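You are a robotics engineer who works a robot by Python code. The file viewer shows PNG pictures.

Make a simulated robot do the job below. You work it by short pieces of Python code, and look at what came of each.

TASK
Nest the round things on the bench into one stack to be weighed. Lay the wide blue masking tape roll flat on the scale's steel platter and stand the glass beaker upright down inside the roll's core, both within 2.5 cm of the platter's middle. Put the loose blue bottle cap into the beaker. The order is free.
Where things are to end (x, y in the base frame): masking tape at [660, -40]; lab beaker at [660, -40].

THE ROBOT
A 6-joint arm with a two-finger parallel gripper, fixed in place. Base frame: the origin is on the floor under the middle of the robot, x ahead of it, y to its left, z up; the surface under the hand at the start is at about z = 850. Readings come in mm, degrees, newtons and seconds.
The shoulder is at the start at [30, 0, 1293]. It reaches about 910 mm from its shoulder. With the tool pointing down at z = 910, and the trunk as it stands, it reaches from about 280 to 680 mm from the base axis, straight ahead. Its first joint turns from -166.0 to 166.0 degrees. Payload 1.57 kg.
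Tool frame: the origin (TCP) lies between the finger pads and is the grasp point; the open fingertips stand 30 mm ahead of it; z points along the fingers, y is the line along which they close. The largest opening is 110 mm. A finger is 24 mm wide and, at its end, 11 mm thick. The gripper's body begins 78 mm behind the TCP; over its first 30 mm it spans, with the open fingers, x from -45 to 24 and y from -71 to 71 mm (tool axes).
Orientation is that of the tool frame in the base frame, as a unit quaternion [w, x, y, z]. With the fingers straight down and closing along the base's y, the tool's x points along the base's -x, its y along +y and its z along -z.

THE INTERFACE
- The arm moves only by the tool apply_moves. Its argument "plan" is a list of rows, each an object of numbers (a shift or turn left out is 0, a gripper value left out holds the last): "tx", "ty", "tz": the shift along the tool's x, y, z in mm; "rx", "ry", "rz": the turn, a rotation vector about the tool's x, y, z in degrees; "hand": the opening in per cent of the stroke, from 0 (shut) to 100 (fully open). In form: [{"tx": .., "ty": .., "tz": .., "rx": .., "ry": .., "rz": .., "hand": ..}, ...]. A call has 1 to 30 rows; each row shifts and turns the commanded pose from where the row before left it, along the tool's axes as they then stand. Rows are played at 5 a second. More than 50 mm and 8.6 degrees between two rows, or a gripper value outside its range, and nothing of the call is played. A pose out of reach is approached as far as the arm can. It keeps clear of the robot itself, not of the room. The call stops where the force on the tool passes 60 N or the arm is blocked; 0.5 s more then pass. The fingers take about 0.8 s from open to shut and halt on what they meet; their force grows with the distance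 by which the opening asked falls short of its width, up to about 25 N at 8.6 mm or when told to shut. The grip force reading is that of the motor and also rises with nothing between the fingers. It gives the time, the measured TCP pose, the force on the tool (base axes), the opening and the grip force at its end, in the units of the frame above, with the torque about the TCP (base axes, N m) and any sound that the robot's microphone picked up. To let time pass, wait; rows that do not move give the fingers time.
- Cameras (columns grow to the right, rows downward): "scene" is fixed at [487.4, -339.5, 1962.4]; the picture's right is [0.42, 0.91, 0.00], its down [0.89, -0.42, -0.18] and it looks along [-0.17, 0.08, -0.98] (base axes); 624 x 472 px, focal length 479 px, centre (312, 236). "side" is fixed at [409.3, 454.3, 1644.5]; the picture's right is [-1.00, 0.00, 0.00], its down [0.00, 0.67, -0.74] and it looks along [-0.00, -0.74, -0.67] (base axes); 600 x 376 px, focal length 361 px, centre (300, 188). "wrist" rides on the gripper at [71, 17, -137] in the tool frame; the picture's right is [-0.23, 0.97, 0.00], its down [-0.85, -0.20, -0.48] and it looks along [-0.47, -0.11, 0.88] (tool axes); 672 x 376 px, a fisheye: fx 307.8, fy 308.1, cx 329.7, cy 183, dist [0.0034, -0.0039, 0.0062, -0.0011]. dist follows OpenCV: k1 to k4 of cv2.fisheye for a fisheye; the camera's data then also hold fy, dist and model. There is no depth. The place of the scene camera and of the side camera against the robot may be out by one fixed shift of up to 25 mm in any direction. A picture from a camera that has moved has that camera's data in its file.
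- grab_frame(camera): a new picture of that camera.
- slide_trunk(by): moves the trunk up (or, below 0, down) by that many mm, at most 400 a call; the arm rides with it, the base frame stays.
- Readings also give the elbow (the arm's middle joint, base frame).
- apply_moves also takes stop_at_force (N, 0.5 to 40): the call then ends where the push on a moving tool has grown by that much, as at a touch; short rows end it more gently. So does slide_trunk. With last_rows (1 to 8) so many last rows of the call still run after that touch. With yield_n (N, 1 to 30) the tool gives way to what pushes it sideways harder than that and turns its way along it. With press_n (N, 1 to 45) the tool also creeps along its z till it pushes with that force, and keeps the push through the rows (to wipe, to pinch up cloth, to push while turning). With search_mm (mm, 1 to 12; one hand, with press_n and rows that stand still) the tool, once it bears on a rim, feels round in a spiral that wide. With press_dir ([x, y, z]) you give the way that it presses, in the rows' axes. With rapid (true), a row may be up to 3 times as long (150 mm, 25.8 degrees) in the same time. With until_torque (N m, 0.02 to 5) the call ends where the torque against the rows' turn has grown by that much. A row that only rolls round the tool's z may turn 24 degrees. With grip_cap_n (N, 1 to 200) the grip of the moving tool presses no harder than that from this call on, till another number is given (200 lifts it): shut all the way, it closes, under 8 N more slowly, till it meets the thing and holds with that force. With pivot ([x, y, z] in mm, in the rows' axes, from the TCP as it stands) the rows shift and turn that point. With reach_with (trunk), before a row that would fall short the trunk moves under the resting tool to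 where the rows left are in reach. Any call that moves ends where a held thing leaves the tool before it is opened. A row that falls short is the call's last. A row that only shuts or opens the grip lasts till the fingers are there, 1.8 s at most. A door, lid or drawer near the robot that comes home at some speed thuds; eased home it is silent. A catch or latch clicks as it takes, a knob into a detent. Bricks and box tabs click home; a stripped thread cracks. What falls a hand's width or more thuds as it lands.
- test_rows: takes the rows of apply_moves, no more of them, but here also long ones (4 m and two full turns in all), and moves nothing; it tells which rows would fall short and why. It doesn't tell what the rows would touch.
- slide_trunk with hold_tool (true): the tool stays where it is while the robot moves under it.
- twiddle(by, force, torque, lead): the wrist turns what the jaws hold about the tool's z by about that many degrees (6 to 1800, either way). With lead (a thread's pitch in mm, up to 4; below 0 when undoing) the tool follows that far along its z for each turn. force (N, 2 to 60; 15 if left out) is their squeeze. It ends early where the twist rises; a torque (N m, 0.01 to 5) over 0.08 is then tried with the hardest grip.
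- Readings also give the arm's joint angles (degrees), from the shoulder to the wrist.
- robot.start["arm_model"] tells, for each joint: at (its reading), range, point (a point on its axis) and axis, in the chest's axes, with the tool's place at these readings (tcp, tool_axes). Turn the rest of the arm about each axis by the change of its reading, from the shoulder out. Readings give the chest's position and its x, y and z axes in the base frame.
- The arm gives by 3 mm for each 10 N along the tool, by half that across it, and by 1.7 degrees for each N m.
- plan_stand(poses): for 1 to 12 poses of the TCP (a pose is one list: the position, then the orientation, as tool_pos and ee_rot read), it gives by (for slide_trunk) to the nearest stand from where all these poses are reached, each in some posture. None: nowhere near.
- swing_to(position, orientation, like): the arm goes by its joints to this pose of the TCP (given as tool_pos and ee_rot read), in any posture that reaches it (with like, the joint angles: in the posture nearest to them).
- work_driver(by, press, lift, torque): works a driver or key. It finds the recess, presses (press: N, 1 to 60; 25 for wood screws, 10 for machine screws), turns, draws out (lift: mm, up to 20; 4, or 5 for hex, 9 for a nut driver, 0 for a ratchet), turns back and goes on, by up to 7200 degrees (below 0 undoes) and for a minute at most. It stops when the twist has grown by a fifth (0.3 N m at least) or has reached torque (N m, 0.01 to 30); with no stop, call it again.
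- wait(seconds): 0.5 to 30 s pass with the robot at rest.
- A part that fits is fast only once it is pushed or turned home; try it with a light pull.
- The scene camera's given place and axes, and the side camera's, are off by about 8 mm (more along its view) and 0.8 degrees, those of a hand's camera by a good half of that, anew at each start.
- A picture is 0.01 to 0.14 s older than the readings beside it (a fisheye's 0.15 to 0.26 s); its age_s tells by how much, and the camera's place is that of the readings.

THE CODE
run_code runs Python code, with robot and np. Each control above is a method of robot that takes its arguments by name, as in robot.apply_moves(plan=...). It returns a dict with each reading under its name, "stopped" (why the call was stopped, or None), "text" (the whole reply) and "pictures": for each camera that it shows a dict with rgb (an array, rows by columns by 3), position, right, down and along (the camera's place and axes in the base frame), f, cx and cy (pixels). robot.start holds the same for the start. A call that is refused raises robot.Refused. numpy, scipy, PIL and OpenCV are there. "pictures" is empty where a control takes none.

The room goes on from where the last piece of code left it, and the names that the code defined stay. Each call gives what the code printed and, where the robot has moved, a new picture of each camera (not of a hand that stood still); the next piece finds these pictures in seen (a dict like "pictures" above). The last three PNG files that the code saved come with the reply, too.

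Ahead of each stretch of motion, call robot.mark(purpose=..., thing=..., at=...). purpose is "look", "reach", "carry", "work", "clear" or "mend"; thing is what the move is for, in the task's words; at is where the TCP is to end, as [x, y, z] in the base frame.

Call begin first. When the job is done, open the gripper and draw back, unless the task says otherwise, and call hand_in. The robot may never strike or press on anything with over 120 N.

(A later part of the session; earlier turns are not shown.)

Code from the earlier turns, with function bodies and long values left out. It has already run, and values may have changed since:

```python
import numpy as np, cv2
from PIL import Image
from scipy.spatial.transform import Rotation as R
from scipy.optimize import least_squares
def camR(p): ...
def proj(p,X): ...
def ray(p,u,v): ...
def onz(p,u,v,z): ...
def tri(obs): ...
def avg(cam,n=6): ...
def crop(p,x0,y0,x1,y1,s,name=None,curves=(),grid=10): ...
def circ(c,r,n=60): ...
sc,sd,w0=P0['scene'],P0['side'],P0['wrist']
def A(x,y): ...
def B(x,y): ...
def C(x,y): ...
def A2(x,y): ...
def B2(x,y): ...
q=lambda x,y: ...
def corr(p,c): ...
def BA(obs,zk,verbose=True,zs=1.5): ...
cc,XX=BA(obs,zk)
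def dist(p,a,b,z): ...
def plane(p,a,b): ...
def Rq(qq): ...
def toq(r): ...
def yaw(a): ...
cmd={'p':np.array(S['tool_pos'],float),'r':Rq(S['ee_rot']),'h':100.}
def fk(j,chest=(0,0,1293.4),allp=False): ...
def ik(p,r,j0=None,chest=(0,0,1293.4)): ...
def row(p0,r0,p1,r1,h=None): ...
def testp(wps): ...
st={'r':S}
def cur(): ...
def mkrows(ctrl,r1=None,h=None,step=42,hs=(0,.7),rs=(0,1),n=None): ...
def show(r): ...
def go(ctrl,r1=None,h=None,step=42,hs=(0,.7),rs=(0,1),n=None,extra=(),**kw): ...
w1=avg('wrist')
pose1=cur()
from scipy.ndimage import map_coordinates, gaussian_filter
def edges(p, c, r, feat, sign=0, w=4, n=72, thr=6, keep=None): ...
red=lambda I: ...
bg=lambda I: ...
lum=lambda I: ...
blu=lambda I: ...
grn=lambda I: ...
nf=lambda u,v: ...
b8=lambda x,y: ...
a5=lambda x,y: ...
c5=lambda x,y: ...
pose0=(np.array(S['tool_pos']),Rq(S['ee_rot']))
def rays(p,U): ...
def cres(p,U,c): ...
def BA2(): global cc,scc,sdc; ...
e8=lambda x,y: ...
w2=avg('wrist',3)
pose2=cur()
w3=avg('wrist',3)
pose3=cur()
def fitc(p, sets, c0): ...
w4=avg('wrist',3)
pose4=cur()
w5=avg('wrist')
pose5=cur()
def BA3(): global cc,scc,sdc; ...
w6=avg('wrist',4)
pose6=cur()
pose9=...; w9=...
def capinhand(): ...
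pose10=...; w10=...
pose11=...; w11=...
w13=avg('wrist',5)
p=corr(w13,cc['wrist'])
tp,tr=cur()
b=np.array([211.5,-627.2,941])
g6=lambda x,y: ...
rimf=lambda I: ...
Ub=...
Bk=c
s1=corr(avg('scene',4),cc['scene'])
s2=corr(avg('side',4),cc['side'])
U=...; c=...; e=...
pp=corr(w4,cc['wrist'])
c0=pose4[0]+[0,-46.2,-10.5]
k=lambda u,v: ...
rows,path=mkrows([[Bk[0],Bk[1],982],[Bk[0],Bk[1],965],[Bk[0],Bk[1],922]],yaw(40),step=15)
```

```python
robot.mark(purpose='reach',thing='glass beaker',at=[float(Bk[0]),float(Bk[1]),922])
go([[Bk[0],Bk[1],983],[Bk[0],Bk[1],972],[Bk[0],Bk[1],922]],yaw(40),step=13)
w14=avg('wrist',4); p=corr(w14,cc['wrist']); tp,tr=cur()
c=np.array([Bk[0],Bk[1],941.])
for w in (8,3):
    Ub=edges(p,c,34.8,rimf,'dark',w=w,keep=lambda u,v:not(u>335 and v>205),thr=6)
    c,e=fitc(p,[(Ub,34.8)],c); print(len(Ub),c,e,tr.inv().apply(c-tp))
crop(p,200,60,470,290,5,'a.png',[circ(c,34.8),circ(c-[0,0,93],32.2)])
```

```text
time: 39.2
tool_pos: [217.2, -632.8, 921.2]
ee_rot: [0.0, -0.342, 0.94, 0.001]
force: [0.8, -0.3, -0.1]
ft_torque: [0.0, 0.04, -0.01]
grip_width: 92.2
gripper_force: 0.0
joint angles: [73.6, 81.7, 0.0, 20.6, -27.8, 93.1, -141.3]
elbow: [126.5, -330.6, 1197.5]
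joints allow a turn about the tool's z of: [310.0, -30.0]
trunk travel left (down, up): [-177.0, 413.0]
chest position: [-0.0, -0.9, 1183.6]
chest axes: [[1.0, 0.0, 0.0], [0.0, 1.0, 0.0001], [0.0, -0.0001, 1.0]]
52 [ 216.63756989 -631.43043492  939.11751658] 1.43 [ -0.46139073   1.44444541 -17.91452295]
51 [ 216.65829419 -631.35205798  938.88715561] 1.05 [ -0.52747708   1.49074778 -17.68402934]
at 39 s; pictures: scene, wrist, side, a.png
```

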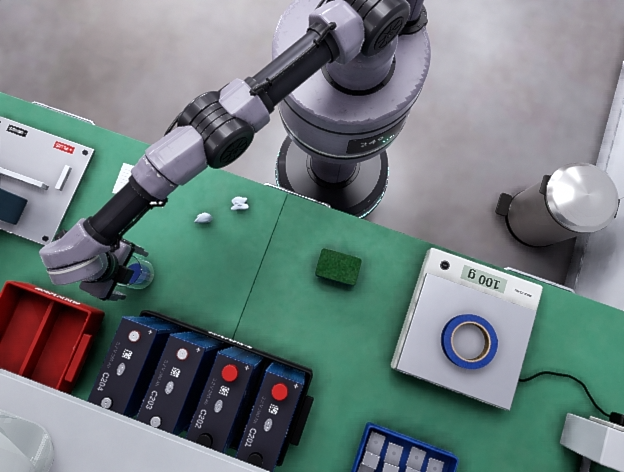

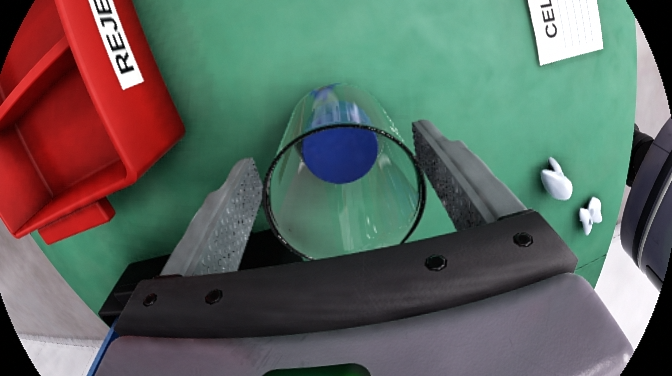

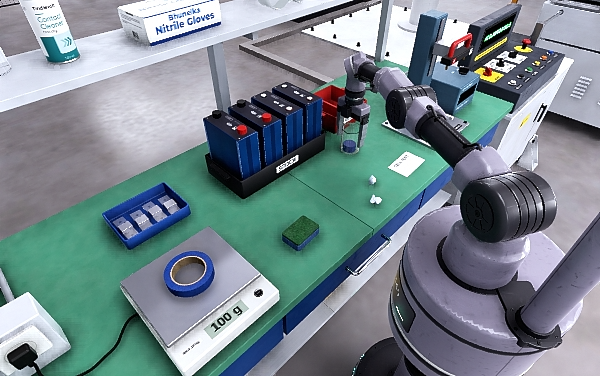

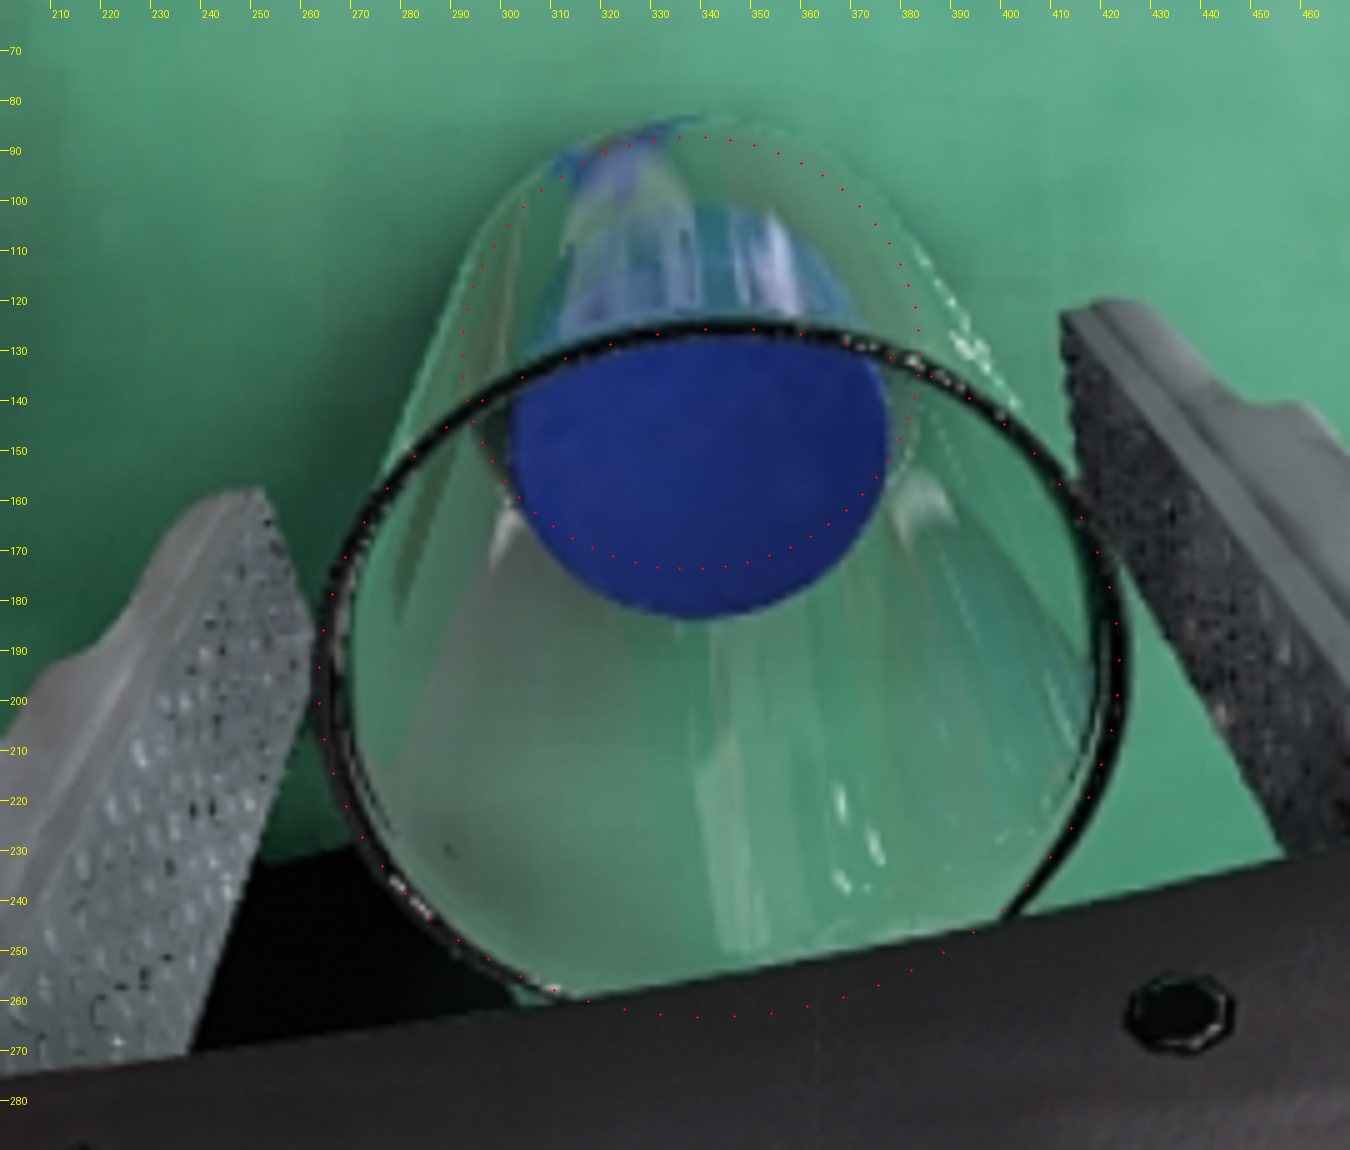

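```python
show(robot.apply_moves(plan=[{'hand':0}],grip_cap_n=20)); cmd['h']=0
def beakinhand(n=3):
    w=avg('wrist',n); p=corr(w,cc['wrist']); tp,tr=cur(); c=tp+tr.apply([0,0,-18.5])
    for ww in (7,3):
        Ub=edges(p,c,34.5,rimf,'dark',w=ww,keep=lambda u,v:not(u>335 and v>205),thr=6)
        c,e=fitc(p,[(Ub,34.5)],c)
    print('rim',c.round(1),e,tr.inv().apply(c-tp).round(1)); return p,c
p15,c=beakinhand(); pose15=cur()
crop(p15,200,60,470,290,5,'a.png',[circ(c,34.5),circ(c-[0,0,91],34)])
```

```text
time: 40.7
tool_pos: [217.4, -632.7, 921.4]
ee_rot: [0.0, -0.341, 0.94, 0.003]
force: [0.3, 0.4, 0.4]
mean force: [-0.03, 0.24, -0.04]
ft_torque: [0.02, 0.0, -0.01]
grip_width: 69.1
gripper_force: 18.9
joint angles: [73.6, 81.6, 0.0, 20.8, -27.7, 92.9, -141.3]
elbow: [126.5, -330.6, 1197.5]
joints allow a turn about the tool's z of: [310.0, -30.0]
trunk travel left (down, up): [-177.0, 413.0]
chest position: [-0.0, -0.8, 1183.6]
chest axes: [[1.0, 0.0, 0.0], [0.0, 1.0, 0.0], [0.0, 0.0, 1.0]]
rim [ 219.  -634.7  939.8] 0.87 [  0.   -2.5 -18.4]
at 41 s; pictures: scene, wrist, side, a.png
```

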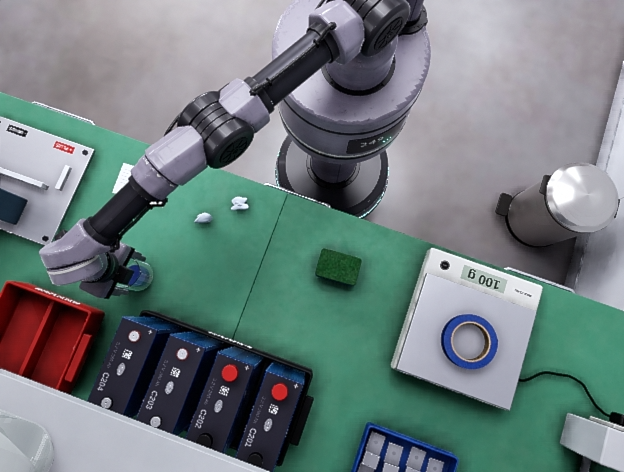

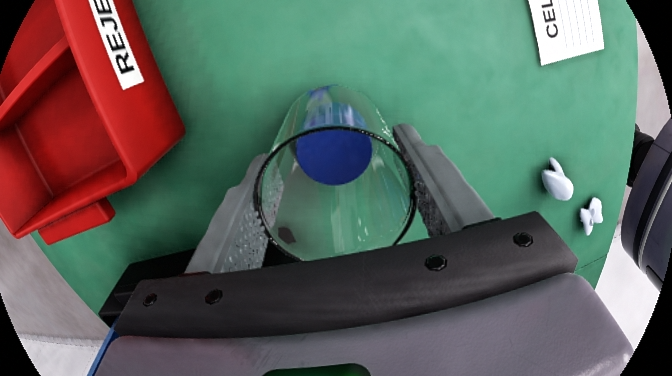

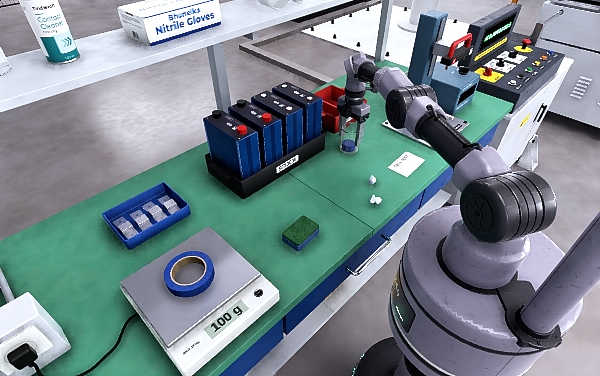

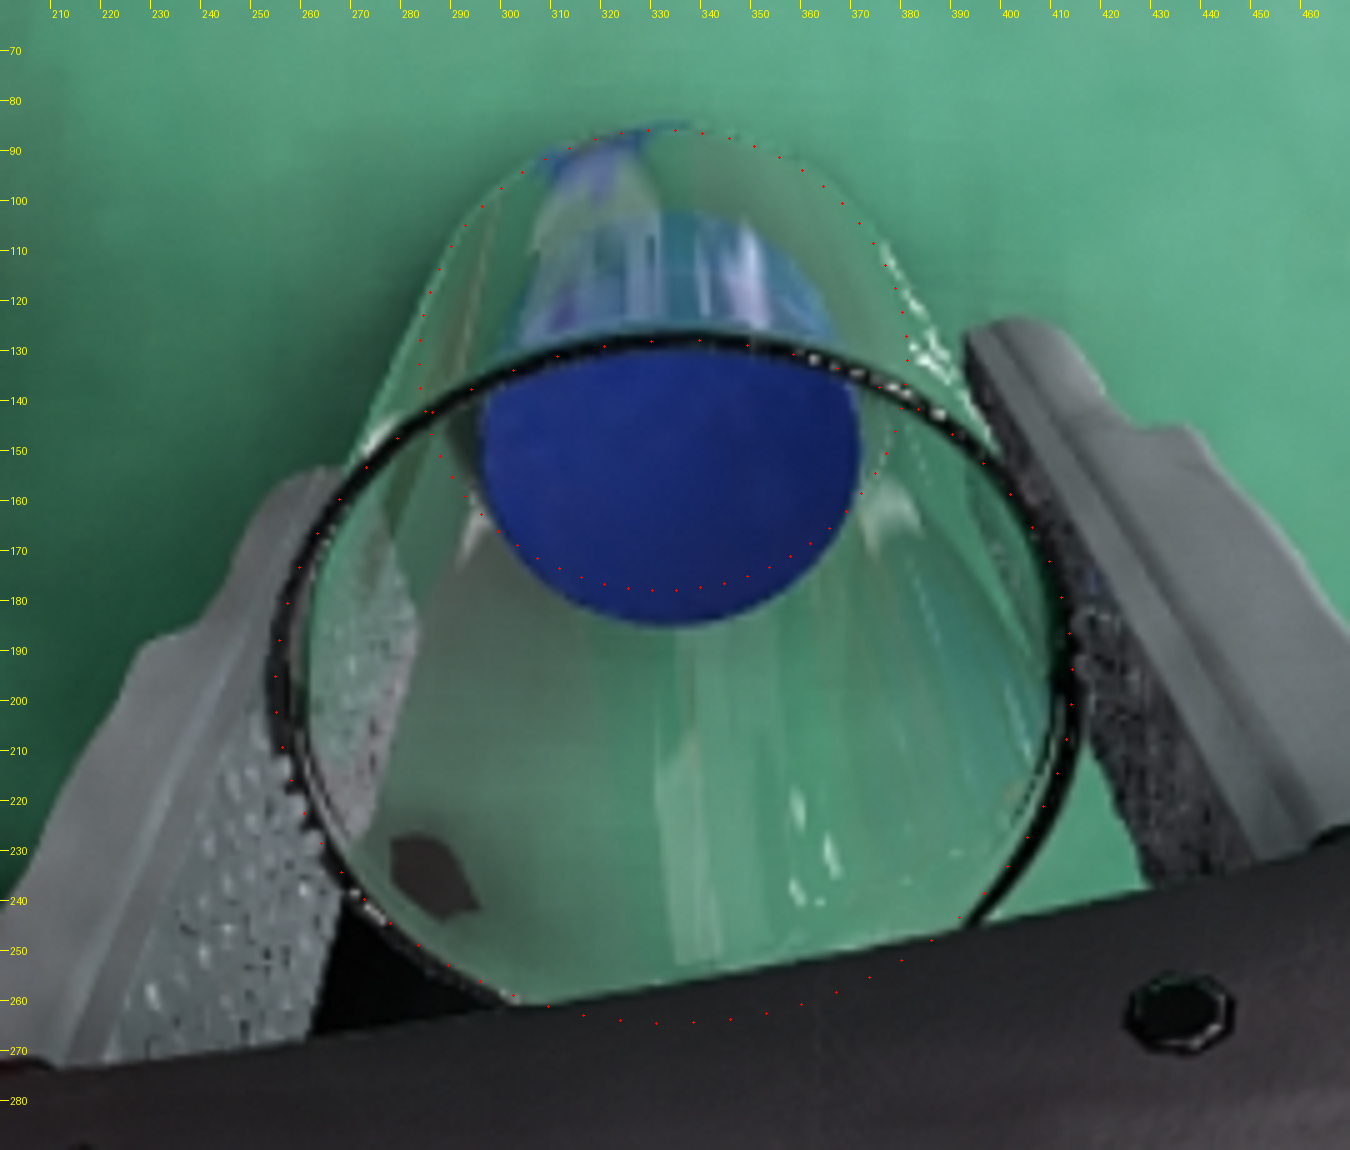

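```python
off=yaw(40).apply([0,-2.3,0]); goal=np.array([659.5,-38.3,0])-off
robot.mark(purpose='carry',thing='glass beaker',at=[float(goal[0]),float(goal[1]),983])
go([[216.5,-629,942]],yaw(40),step=10)
pa,c=beakinhand(2); tp,tr=cur(); loc=tr.inv().apply(c-tp)
if not st['r']['stopped'] and np.linalg.norm(loc-[0,-2.5,-18.4])<2.5:
    ctrl=[[208,-590,1000],[235,-490,1030],[450,-260,1045],[goal[0],goal[1],1055],[goal[0],goal[1],1017]]
    rows,path=mkrows(ctrl,yaw(40),step=36)
    print(len(rows),np.c_[(path[:,0]+path[:,1])/2**.5,(path[:,0]-path[:,1])/2**.5,path[:,2]].round().T)
    go(ctrl,yaw(40),step=36)
    p16,c=beakinhand(6); pose16=cur()
    crop(p16,220,40,450,280,5,'a.png',[circ(c,34.5),circ(c-[0,0,91],35)])
    crop(avg('side',4),140,195,230,310,9,'b.png')
    crop(avg('scene',4),430,300,530,385,10,'c.png')
```

```text
time: 41.8
tool_pos: [216.7, -629.9, 941.2]
ee_rot: [-0.003, -0.342, 0.94, -0.002]
force: [0.2, 0.7, -1.2]
ft_torque: [-0.02, 0.01, -0.01]
grip_width: 69.1
gripper_force: 19.1
joint angles: [73.3, 74.7, 0.0, 31.6, -25.8, 87.3, -138.6]
elbow: [128.2, -325.0, 1239.3]
joints allow a turn about the tool's z of: [310.0, -30.0]
trunk travel left (down, up): [-177.0, 413.0]
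chest position: [0.1, -1.1, 1183.6]
chest axes: [[1.0, 0.0, -0.0001], [0.0, 1.0, 0.0002], [0.0001, -0.0002, 1.0]]
rim [ 218.8 -629.   960.1] 0.93 [ -2.1  -0.7 -19. ]
at 42 s; pictures: scene, wrist, side
```

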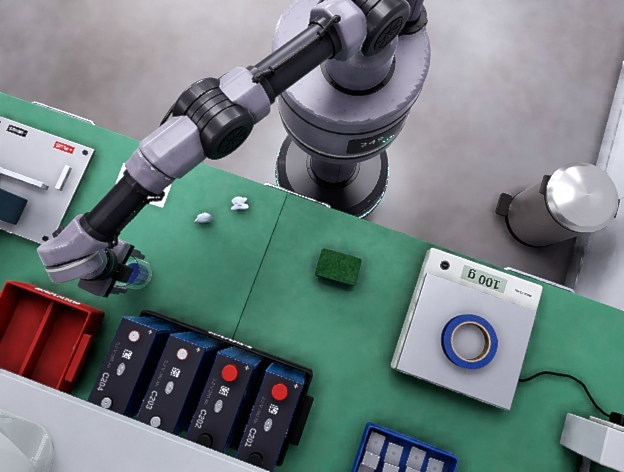

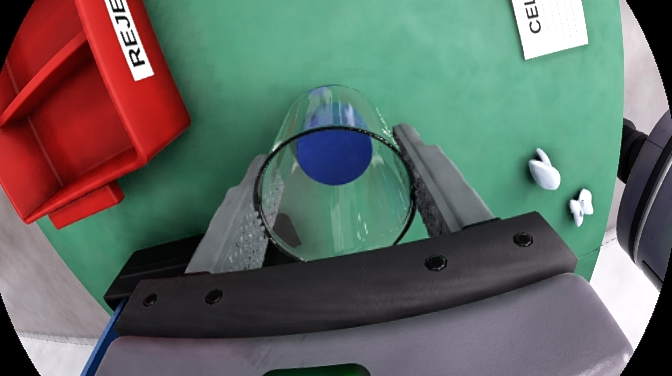

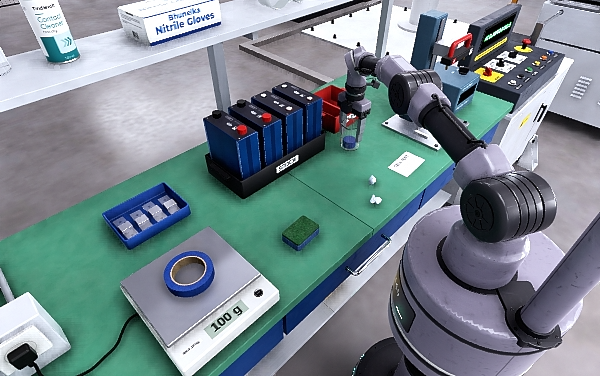

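```python
w17=avg('wrist',4)
ms=[]
for nm,w,(tp,tr) in [('0',w0,pose0),('1',w1,pose1),('2',w2,pose2),('3',w3,pose3),('4',w4,pose4),('5',w5,pose5),('6',w6,pose6),('9',w9,pose9),('10',w10,pose10),('11',w11,pose11),('17',w17,cur())]:
    m=tr.inv().apply(w['position']-tp); Rm=camR(w)@tr.as_matrix(); ms.append((m,Rm)); print(nm,m.round(1),Rm[2].round(4))
mt=np.median([m for m,_ in ms],0); mR=R.from_matrix([r for _,r in ms]).mean().as_matrix(); print(mt)
def toolcam(w):
    p=dict(w); p['position']=mt; p['right'],p['down'],p['along']=mR; return corr(p,cc['wrist'])
def rimtool(w):
    p=toolcam(w); c=np.array([0,-1,-18.5])
    for ww in (7,3):
        Ub=edges(p,c,34.5,rimf,'dark',w=ww,keep=lambda u,v:not(u>335 and v>205),thr=6); c,e=fitc(p,[(Ub,34.5)],c)
    return c,e
print(rimtool(w14),rimtool(p15),rimtool(w17))
```

```text
0 [  71.4   16.4 -137. ] [-0.4668 -0.1092  0.8776]
1 [  70.4   15.8 -135.2] [-0.4683 -0.1092  0.8768]
2 [  71.    15.5 -137.1] [-0.4658 -0.1088  0.8782]
3 [  71.4   16.2 -134.9] [-0.4679 -0.1082  0.8771]
4 [  71.    15.  -136.4] [-0.4669 -0.1082  0.8776]
5 [  71.5   16.9 -138. ] [-0.4677 -0.1076  0.8773]
6 [  69.7   16.8 -135. ] [-0.4642 -0.1114  0.8787]
9 [  72.2   17.1 -136.9] [-0.4684 -0.1104  0.8766]
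10 [  70.1   16.8 -137.3] [-0.4661 -0.1066  0.8783]
11 [  72.2   16.6 -136.5] [-0.4653 -0.1097  0.8783]
17 [  69.9   16.1 -136.8] [-0.4656 -0.1092  0.8782]
[  71.02725767   16.4        -136.84145558]
(array([ -0.8826519 ,   2.94921914, -19.01577824]), np.float64(1.29)) (array([ -0.98122887,  -0.32160928, -19.25171521]), np.float64(0.99)) (array([ -1.10538462,  -0.34969815, -18.82207825]), np.float64(0.91))
at 42 s; pictures: none, as the robot has not moved
```

```python
off=yaw(40).apply([-1.1,-.35,0]); goal=np.array([659.5,-38.3,0])-off
robot.mark(purpose='carry',thing='glass beaker',at=[float(goal[0]),float(goal[1]),983])
ctrl=[[208,-590,1000],[235,-490,1030],[450,-260,1045],[goal[0],goal[1],1058],[goal[0],goal[1],1017]]
rows,path=mkrows(ctrl,yaw(40),step=36)
print(len(rows),np.c_[(path[:,0]+path[:,1])/2**.5,(path[:,0]-path[:,1])/2**.5,path[:,2]].round().T)
go(ctrl,yaw(40),step=36)
w18=avg('wrist',6); pt=toolcam(w18); c,e=rimtool(w18); print(c,e)
tp,tr=cur(); t0=tr.inv().apply(np.array([659.5,-38.3,933.5])-tp); print(t0)
crop(pt,220,30,450,280,5,'a.png',[circ(c+[0,0,91],35),circ(t0,56),circ(t0,41.1)])
crop(avg('side',4),140,195,230,310,9,'b.png')
crop(avg('scene',4),430,300,530,385,10,'c.png')
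```

```text
25 [[-289. -281. -265. -242. -212. -178. -143. -107.  -71.  -36.    0.   36.   72.  108.  144.  180.  215.  251.  287.  323.  359.  395.  424.  437.  438.]
 [ 594.  584.  567.  549.  532.  522.  516.  512.  510.  508.  507.  505.  504.  503.  502.  501.  500.  499.  497.  496.  495.  494.  493.  493.  493.]
 [ 949.  965.  988. 1008. 1019. 1025. 1029. 1032. 1035. 1037. 1039. 1040. 1042. 1044. 1045. 1047. 1048. 1050. 1052. 1052. 1051. 1047. 1038. 1024. 1017.]]
time: 47.2
tool_pos: [658.5, -39.3, 1020.0]
ee_rot: [0.001, -0.341, 0.94, -0.003]
force: [0.1, 0.7, -1.5]
ft_torque: [0.01, 0.04, -0.02]
grip_width: 69.1
gripper_force: 18.7
joint angles: [3.6, 60.2, 0.0, 47.1, -25.2, 85.9, -68.4]
elbow: [345.3, -19.1, 1323.8]
joints allow a turn about the tool's z of: [240.0, -100.0]
trunk travel left (down, up): [-177.0, 413.0]
chest position: [-0.0, -0.7, 1183.6]
chest axes: [[1.0, 0.0, 0.0], [0.0, 1.0, -0.0001], [0.0, 0.0001, 1.0]]
[ -1.10821728  -0.18352951 -18.71321142] 1.24
[-1.4229271   0.67316337 86.4972377 ]
at 47 s; pictures: scene, wrist, side, a.png, b.png, c.png
```

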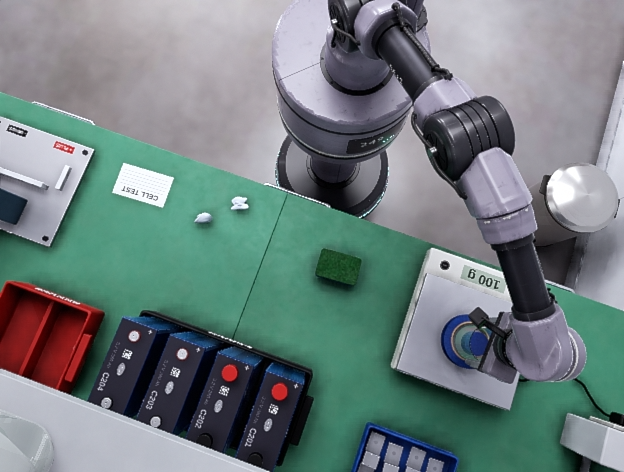

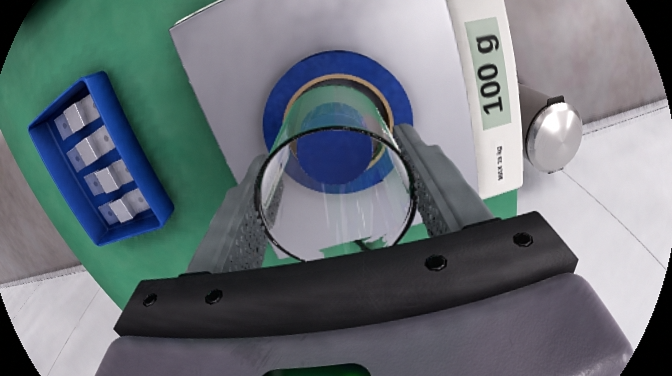

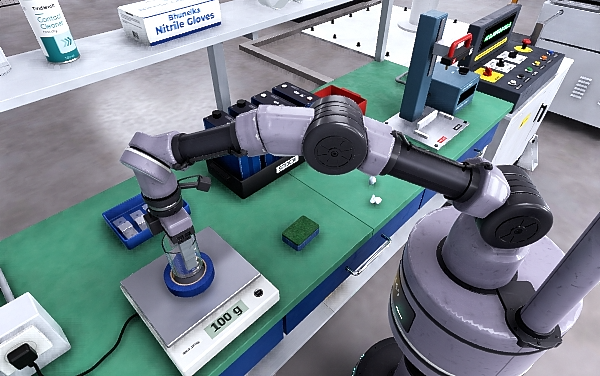

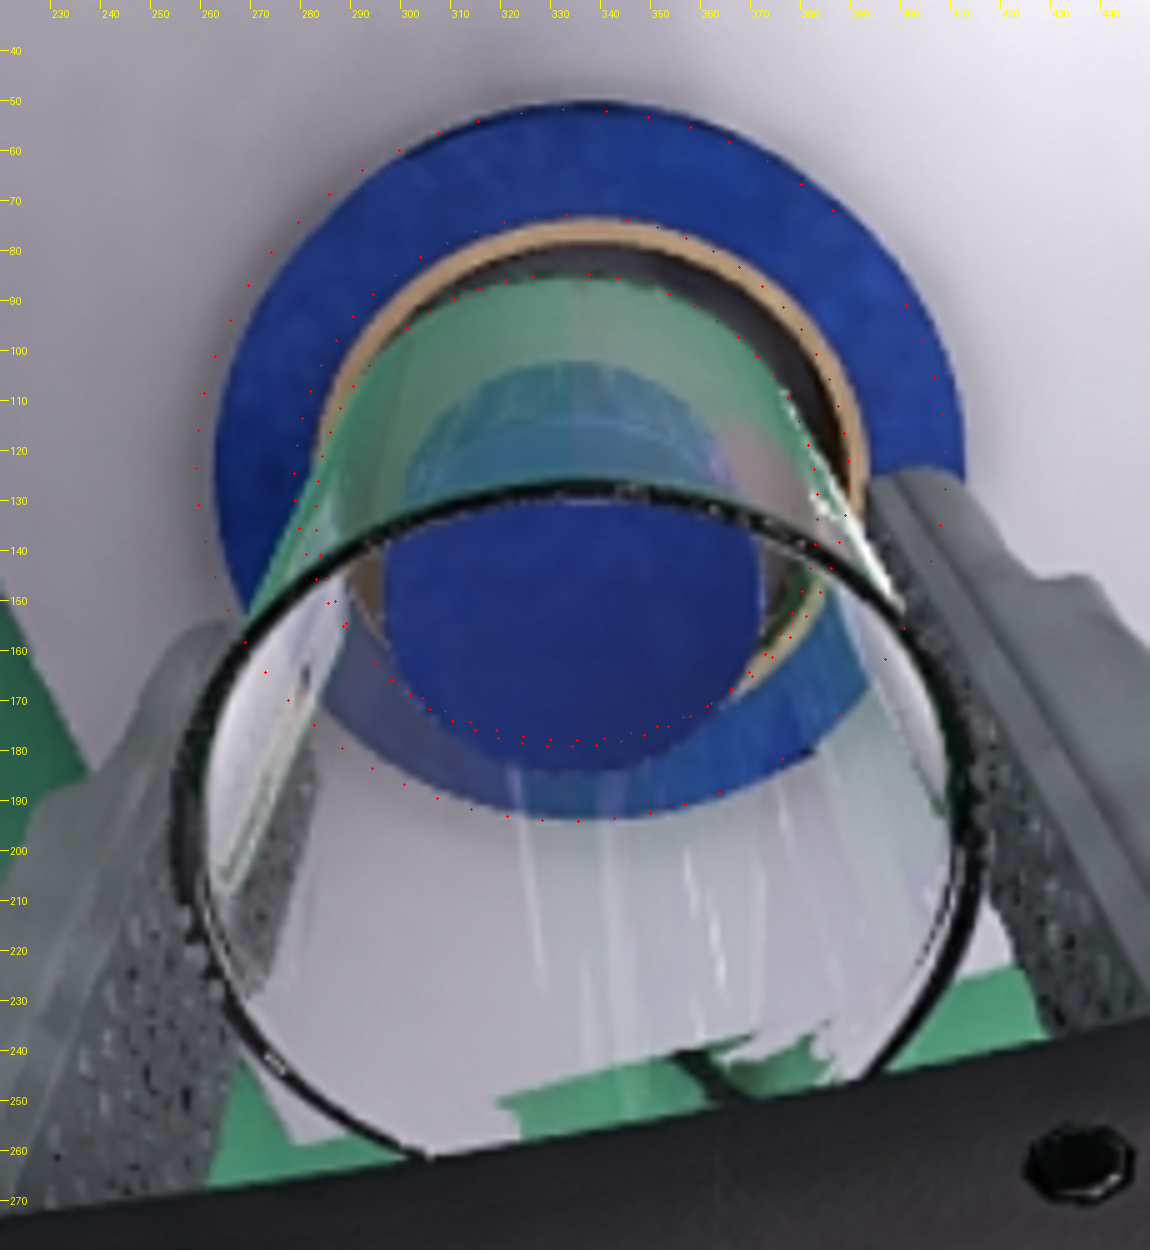

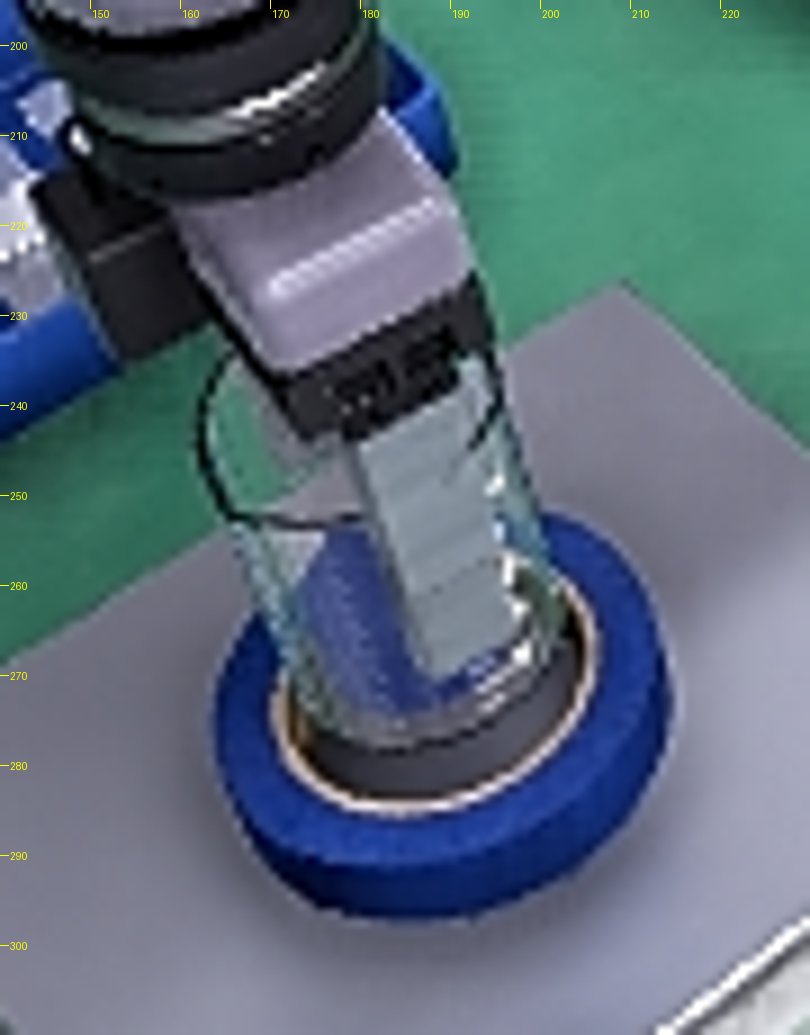

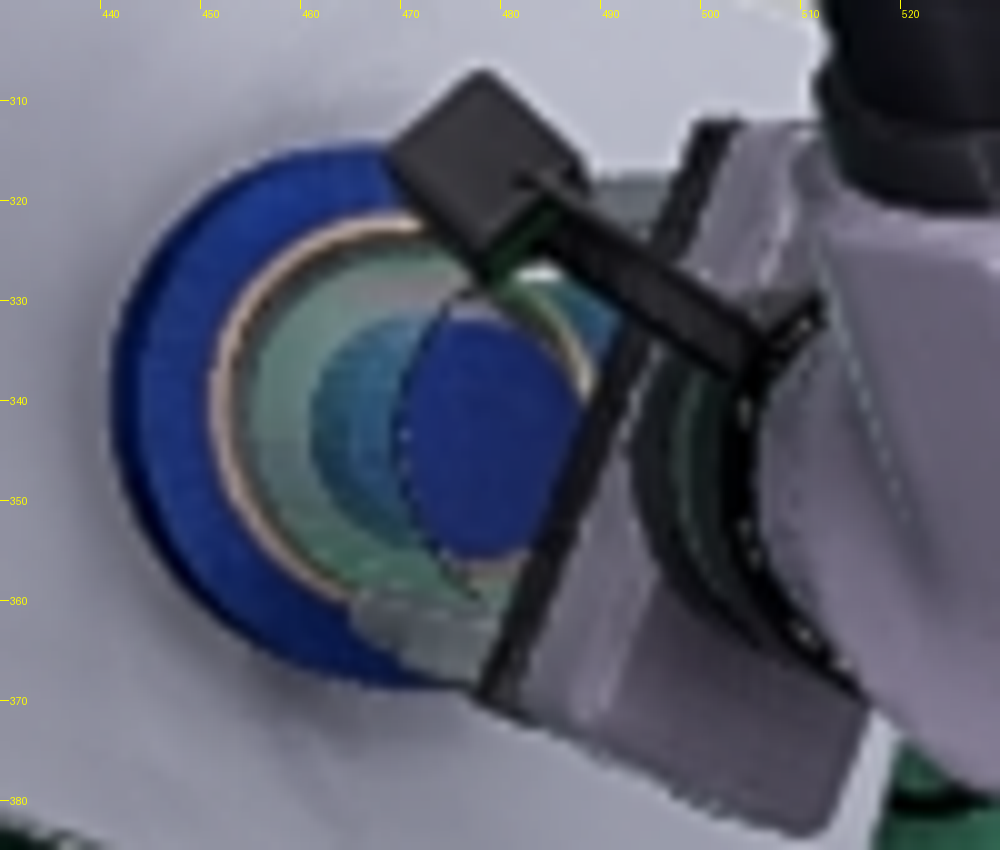

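```python
def tapetool(w,t0):
    pt=toolcam(w); c=np.array(t0,float)
    for ww in (5,2.5):
        U1=edges(pt,c,41.1,red,-1,w=ww,keep=lambda u,v:v<115,thr=20); U2=edges(pt,c,55.9,red,1,w=ww,keep=lambda u,v:(80<v<120) or (u<270 and v<145 and v>80) or (v>186),thr=20)
        c,e=fitc(pt,[(U1,41.1),(U2,55.9)],c)
    return c,e
tt,e=tapetool(w18,t0+[0,2,0]); print(tt,e)
# beaker foot silhouette at the known depth
cb=np.array([-1.1,-.2,71.5]); U=edges(pt,cb,35,lambda I:I[...,1]-I[...,0],-1,w=3,keep=lambda u,v:v<108,thr=5)
s=least_squares(lambda x:cres(pt,U,[x[0],x[1],71.5,35]),cb[:2],loss='soft_l1',f_scale=.5); print(len(U),s.x,s.fun.std()); foot=s.x
print('shift',tt[:2]-foot)
```

```text
[-2.43992925  3.3415171  86.7982164 ] 0.38
22 [-0.74859732 -0.06389656] 0.22894532688984007
shift [-1.69133193  3.40541366]
at 47 s; pictures: none, as the robot has not moved
```

```python
show(robot.apply_moves(plan=[{'tx':-.8,'ty':1.8,'tz':3.5},{'tx':-.6,'ty':1.4,'tz':3.5}]))
w19=avg('wrist',3); tt,e=tapetool(w19,[-1,0,80]); d=tt[:2]-[-.9,-.1]; print(tt,e,d)
if not st['r']['stopped'] and np.linalg.norm(d)<2.5:
    rem=tt[2]+25-74; print(rem)
    rows=[{'tx':float(d[0]*.7),'ty':float(d[1]*.7),'tz':3}]+[{'tz':float((rem-7)/5)}]*5+[{'tz':2}]+[{'tz':1.5}]*5
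    show(robot.apply_moves(plan=rows,stop_at_force=3))
    w20=avg('wrist',3); print(tapetool(w20,[-1,0,49]),rimtool(w20))
    crop(avg('side',4),140,205,250,345,7,'b.png')
```

```text
time: 47.9
tool_pos: [658.2, -37.9, 1012.7]
ee_rot: [0.001, -0.341, 0.94, -0.003]
force: [-0.3, -0.3, -1.7]
ft_torque: [-0.01, 0.02, 0.0]
grip_width: 69.1
gripper_force: 19.4
joint angles: [3.3, 60.4, 0.0, 48.0, -24.6, 84.6, -67.7]
elbow: [346.6, -16.2, 1321.2]
joints allow a turn about the tool's z of: [240.0, -100.0]
trunk travel left (down, up): [-177.0, 413.0]
chest position: [-0.1, -0.8, 1183.6]
chest axes: [[1.0, 0.0, 0.0], [0.0, 1.0, 0.0], [0.0, 0.0, 1.0]]
[-0.8533524   1.0675363  79.78359561] 0.35 [0.0466476 1.1675363]
30.783595612008924
time: 50.5
tool_pos: [658.2, -34.5, 984.8]
ee_rot: [0.001, -0.341, 0.94, -0.003]
force: [0.0, -0.6, 0.7]
ft_torque: [0.04, 0.04, -0.01]
grip_width: 69.1
gripper_force: 18.3
joint angles: [3.1, 62.1, 0.0, 49.8, -23.0, 80.2, -65.8]
elbow: [349.8, -19.3, 1311.5]
joints allow a turn about the tool's z of: [230.0, -100.0]
trunk travel left (down, up): [-177.0, 413.0]
chest position: [-0.0, -0.8, 1183.6]
chest axes: [[1.0, 0.0, 0.0], [0.0, 1.0, 0.0], [0.0, 0.0, 1.0]]
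stopped in row 10: the force on the tool changed by as much as was asked; the commanded pose now lies on the row's line, as far along as the tool got
(array([-0.01136288, -1.21215034, 51.121843  ]), np.float64(0.46)) (array([ -1.10825665,  -0.16354765, -18.71306575]), np.float64(1.2))
at 50 s; pictures: scene, wrist, side, b.png
```

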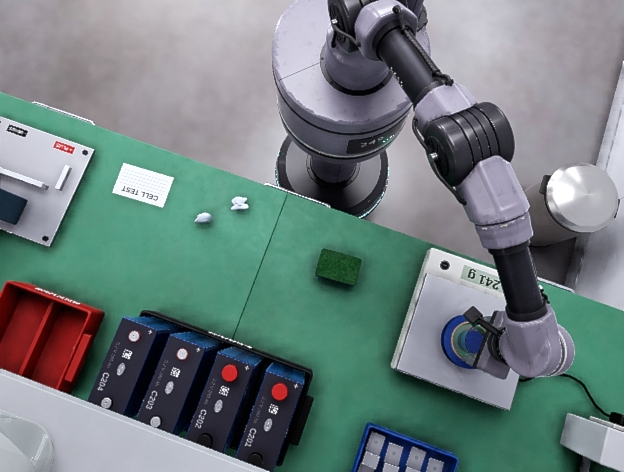

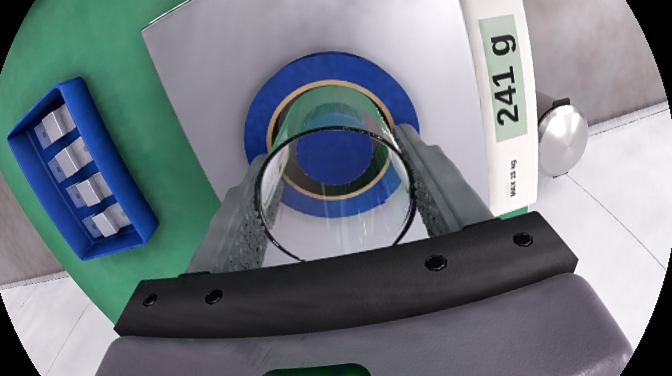

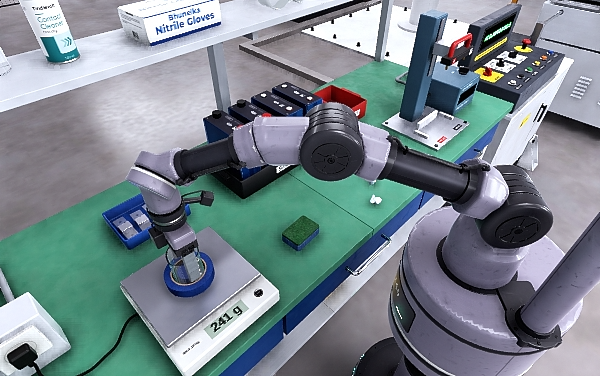

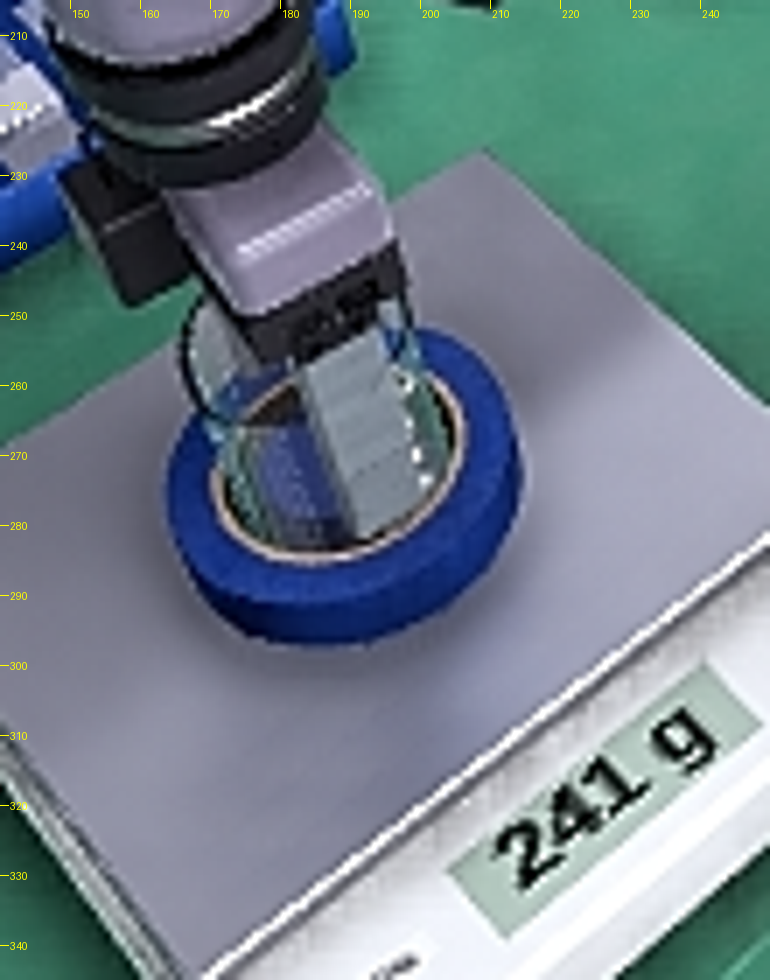

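```python
tp,tr=cur()
robot.mark(purpose='clear',thing='glass beaker',at=[580,-90,1130])
show(robot.apply_moves(plan=[{'hand':100}])); cmd['h']=100
if st['r']['grip_width']>100:
    go([[tp[0],tp[1],1040],[tp[0],tp[1],1105],[580,-90,1130]],yaw(40),step=32)
f1=corr(avg('scene',5),cc['scene']); f2=corr(avg('side',5),cc['side']); f3=corr(avg('wrist',5),cc['wrist'])
cs=[circ([659.5,-37.5,1003],34.7,30)]
crop(f1,385,240,550,415,6,'a.png',cs); crop(f2,110,215,290,360,6,'b.png',cs)
dif=np.abs(f1['rgb'].astype(int)-sc['rgb'].astype(int)).sum(2).clip(0,255).astype(np.uint8); Image.fromarray(dif).resize((1248,944)).save('c.png')
for pc in (f1,f2):
    c0=np.array([660,-39,933.]); U=edges(pc,c0,39.5,lambda I:I[...,2]-I[...,0],'dark',w=2.5,n=36,thr=15); c,e=fitc(pc,[(U,39.5)],c0); dd=c-pc['position']; print('tape',pc['position']+dd*(933-pc['position'][2])/dd[2],e)
```

```text
time: 51.4
tool_pos: [658.2, -34.6, 984.8]
ee_rot: [0.001, -0.341, 0.94, -0.002]
force: [0.0, -0.6, 0.0]
mean force: [-0.11, 0.06, 0.02]
ft_torque: [0.02, 0.01, 0.01]
grip_width: 110.4
gripper_force: 0.1
joint angles: [3.2, 62.2, 0.0, 49.7, -23.0, 80.3, -65.9]
elbow: [349.8, -19.3, 1311.5]
joints allow a turn about the tool's z of: [230.0, -100.0]
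trunk travel left (down, up): [-177.0, 413.0]
chest position: [-0.0, -0.8, 1183.6]
chest axes: [[1.0, 0.0, 0.0], [0.0, 1.0, 0.0], [0.0, 0.0, 1.0]]
time: 53.8
tool_pos: [579.7, -91.6, 1127.2]
ee_rot: [0.004, -0.342, 0.94, 0.0]
force: [-1.2, 0.3, 0.1]
ft_torque: [0.04, 0.04, -0.01]
grip_width: 110.4
gripper_force: 0.1
joint angles: [9.6, 38.4, 0.0, 68.9, -24.7, 86.0, -74.7]
elbow: [267.9, -41.5, 1431.2]
joints allow a turn about the tool's z of: [240.0, -90.0]
trunk travel left (down, up): [-177.0, 413.0]
chest position: [-0.0, -0.8, 1183.6]
chest axes: [[1.0, 0.0, 0.0], [0.0, 1.0, 0.0], [0.0, 0.0, 1.0]]
tape [659.98293039 -39.00419846 933.        ] 0.0
tape [660.24619659 -39.33755674 933.        ] 0.29
at 54 s; pictures: scene, wrist, side, a.png, b.png, c.png
```

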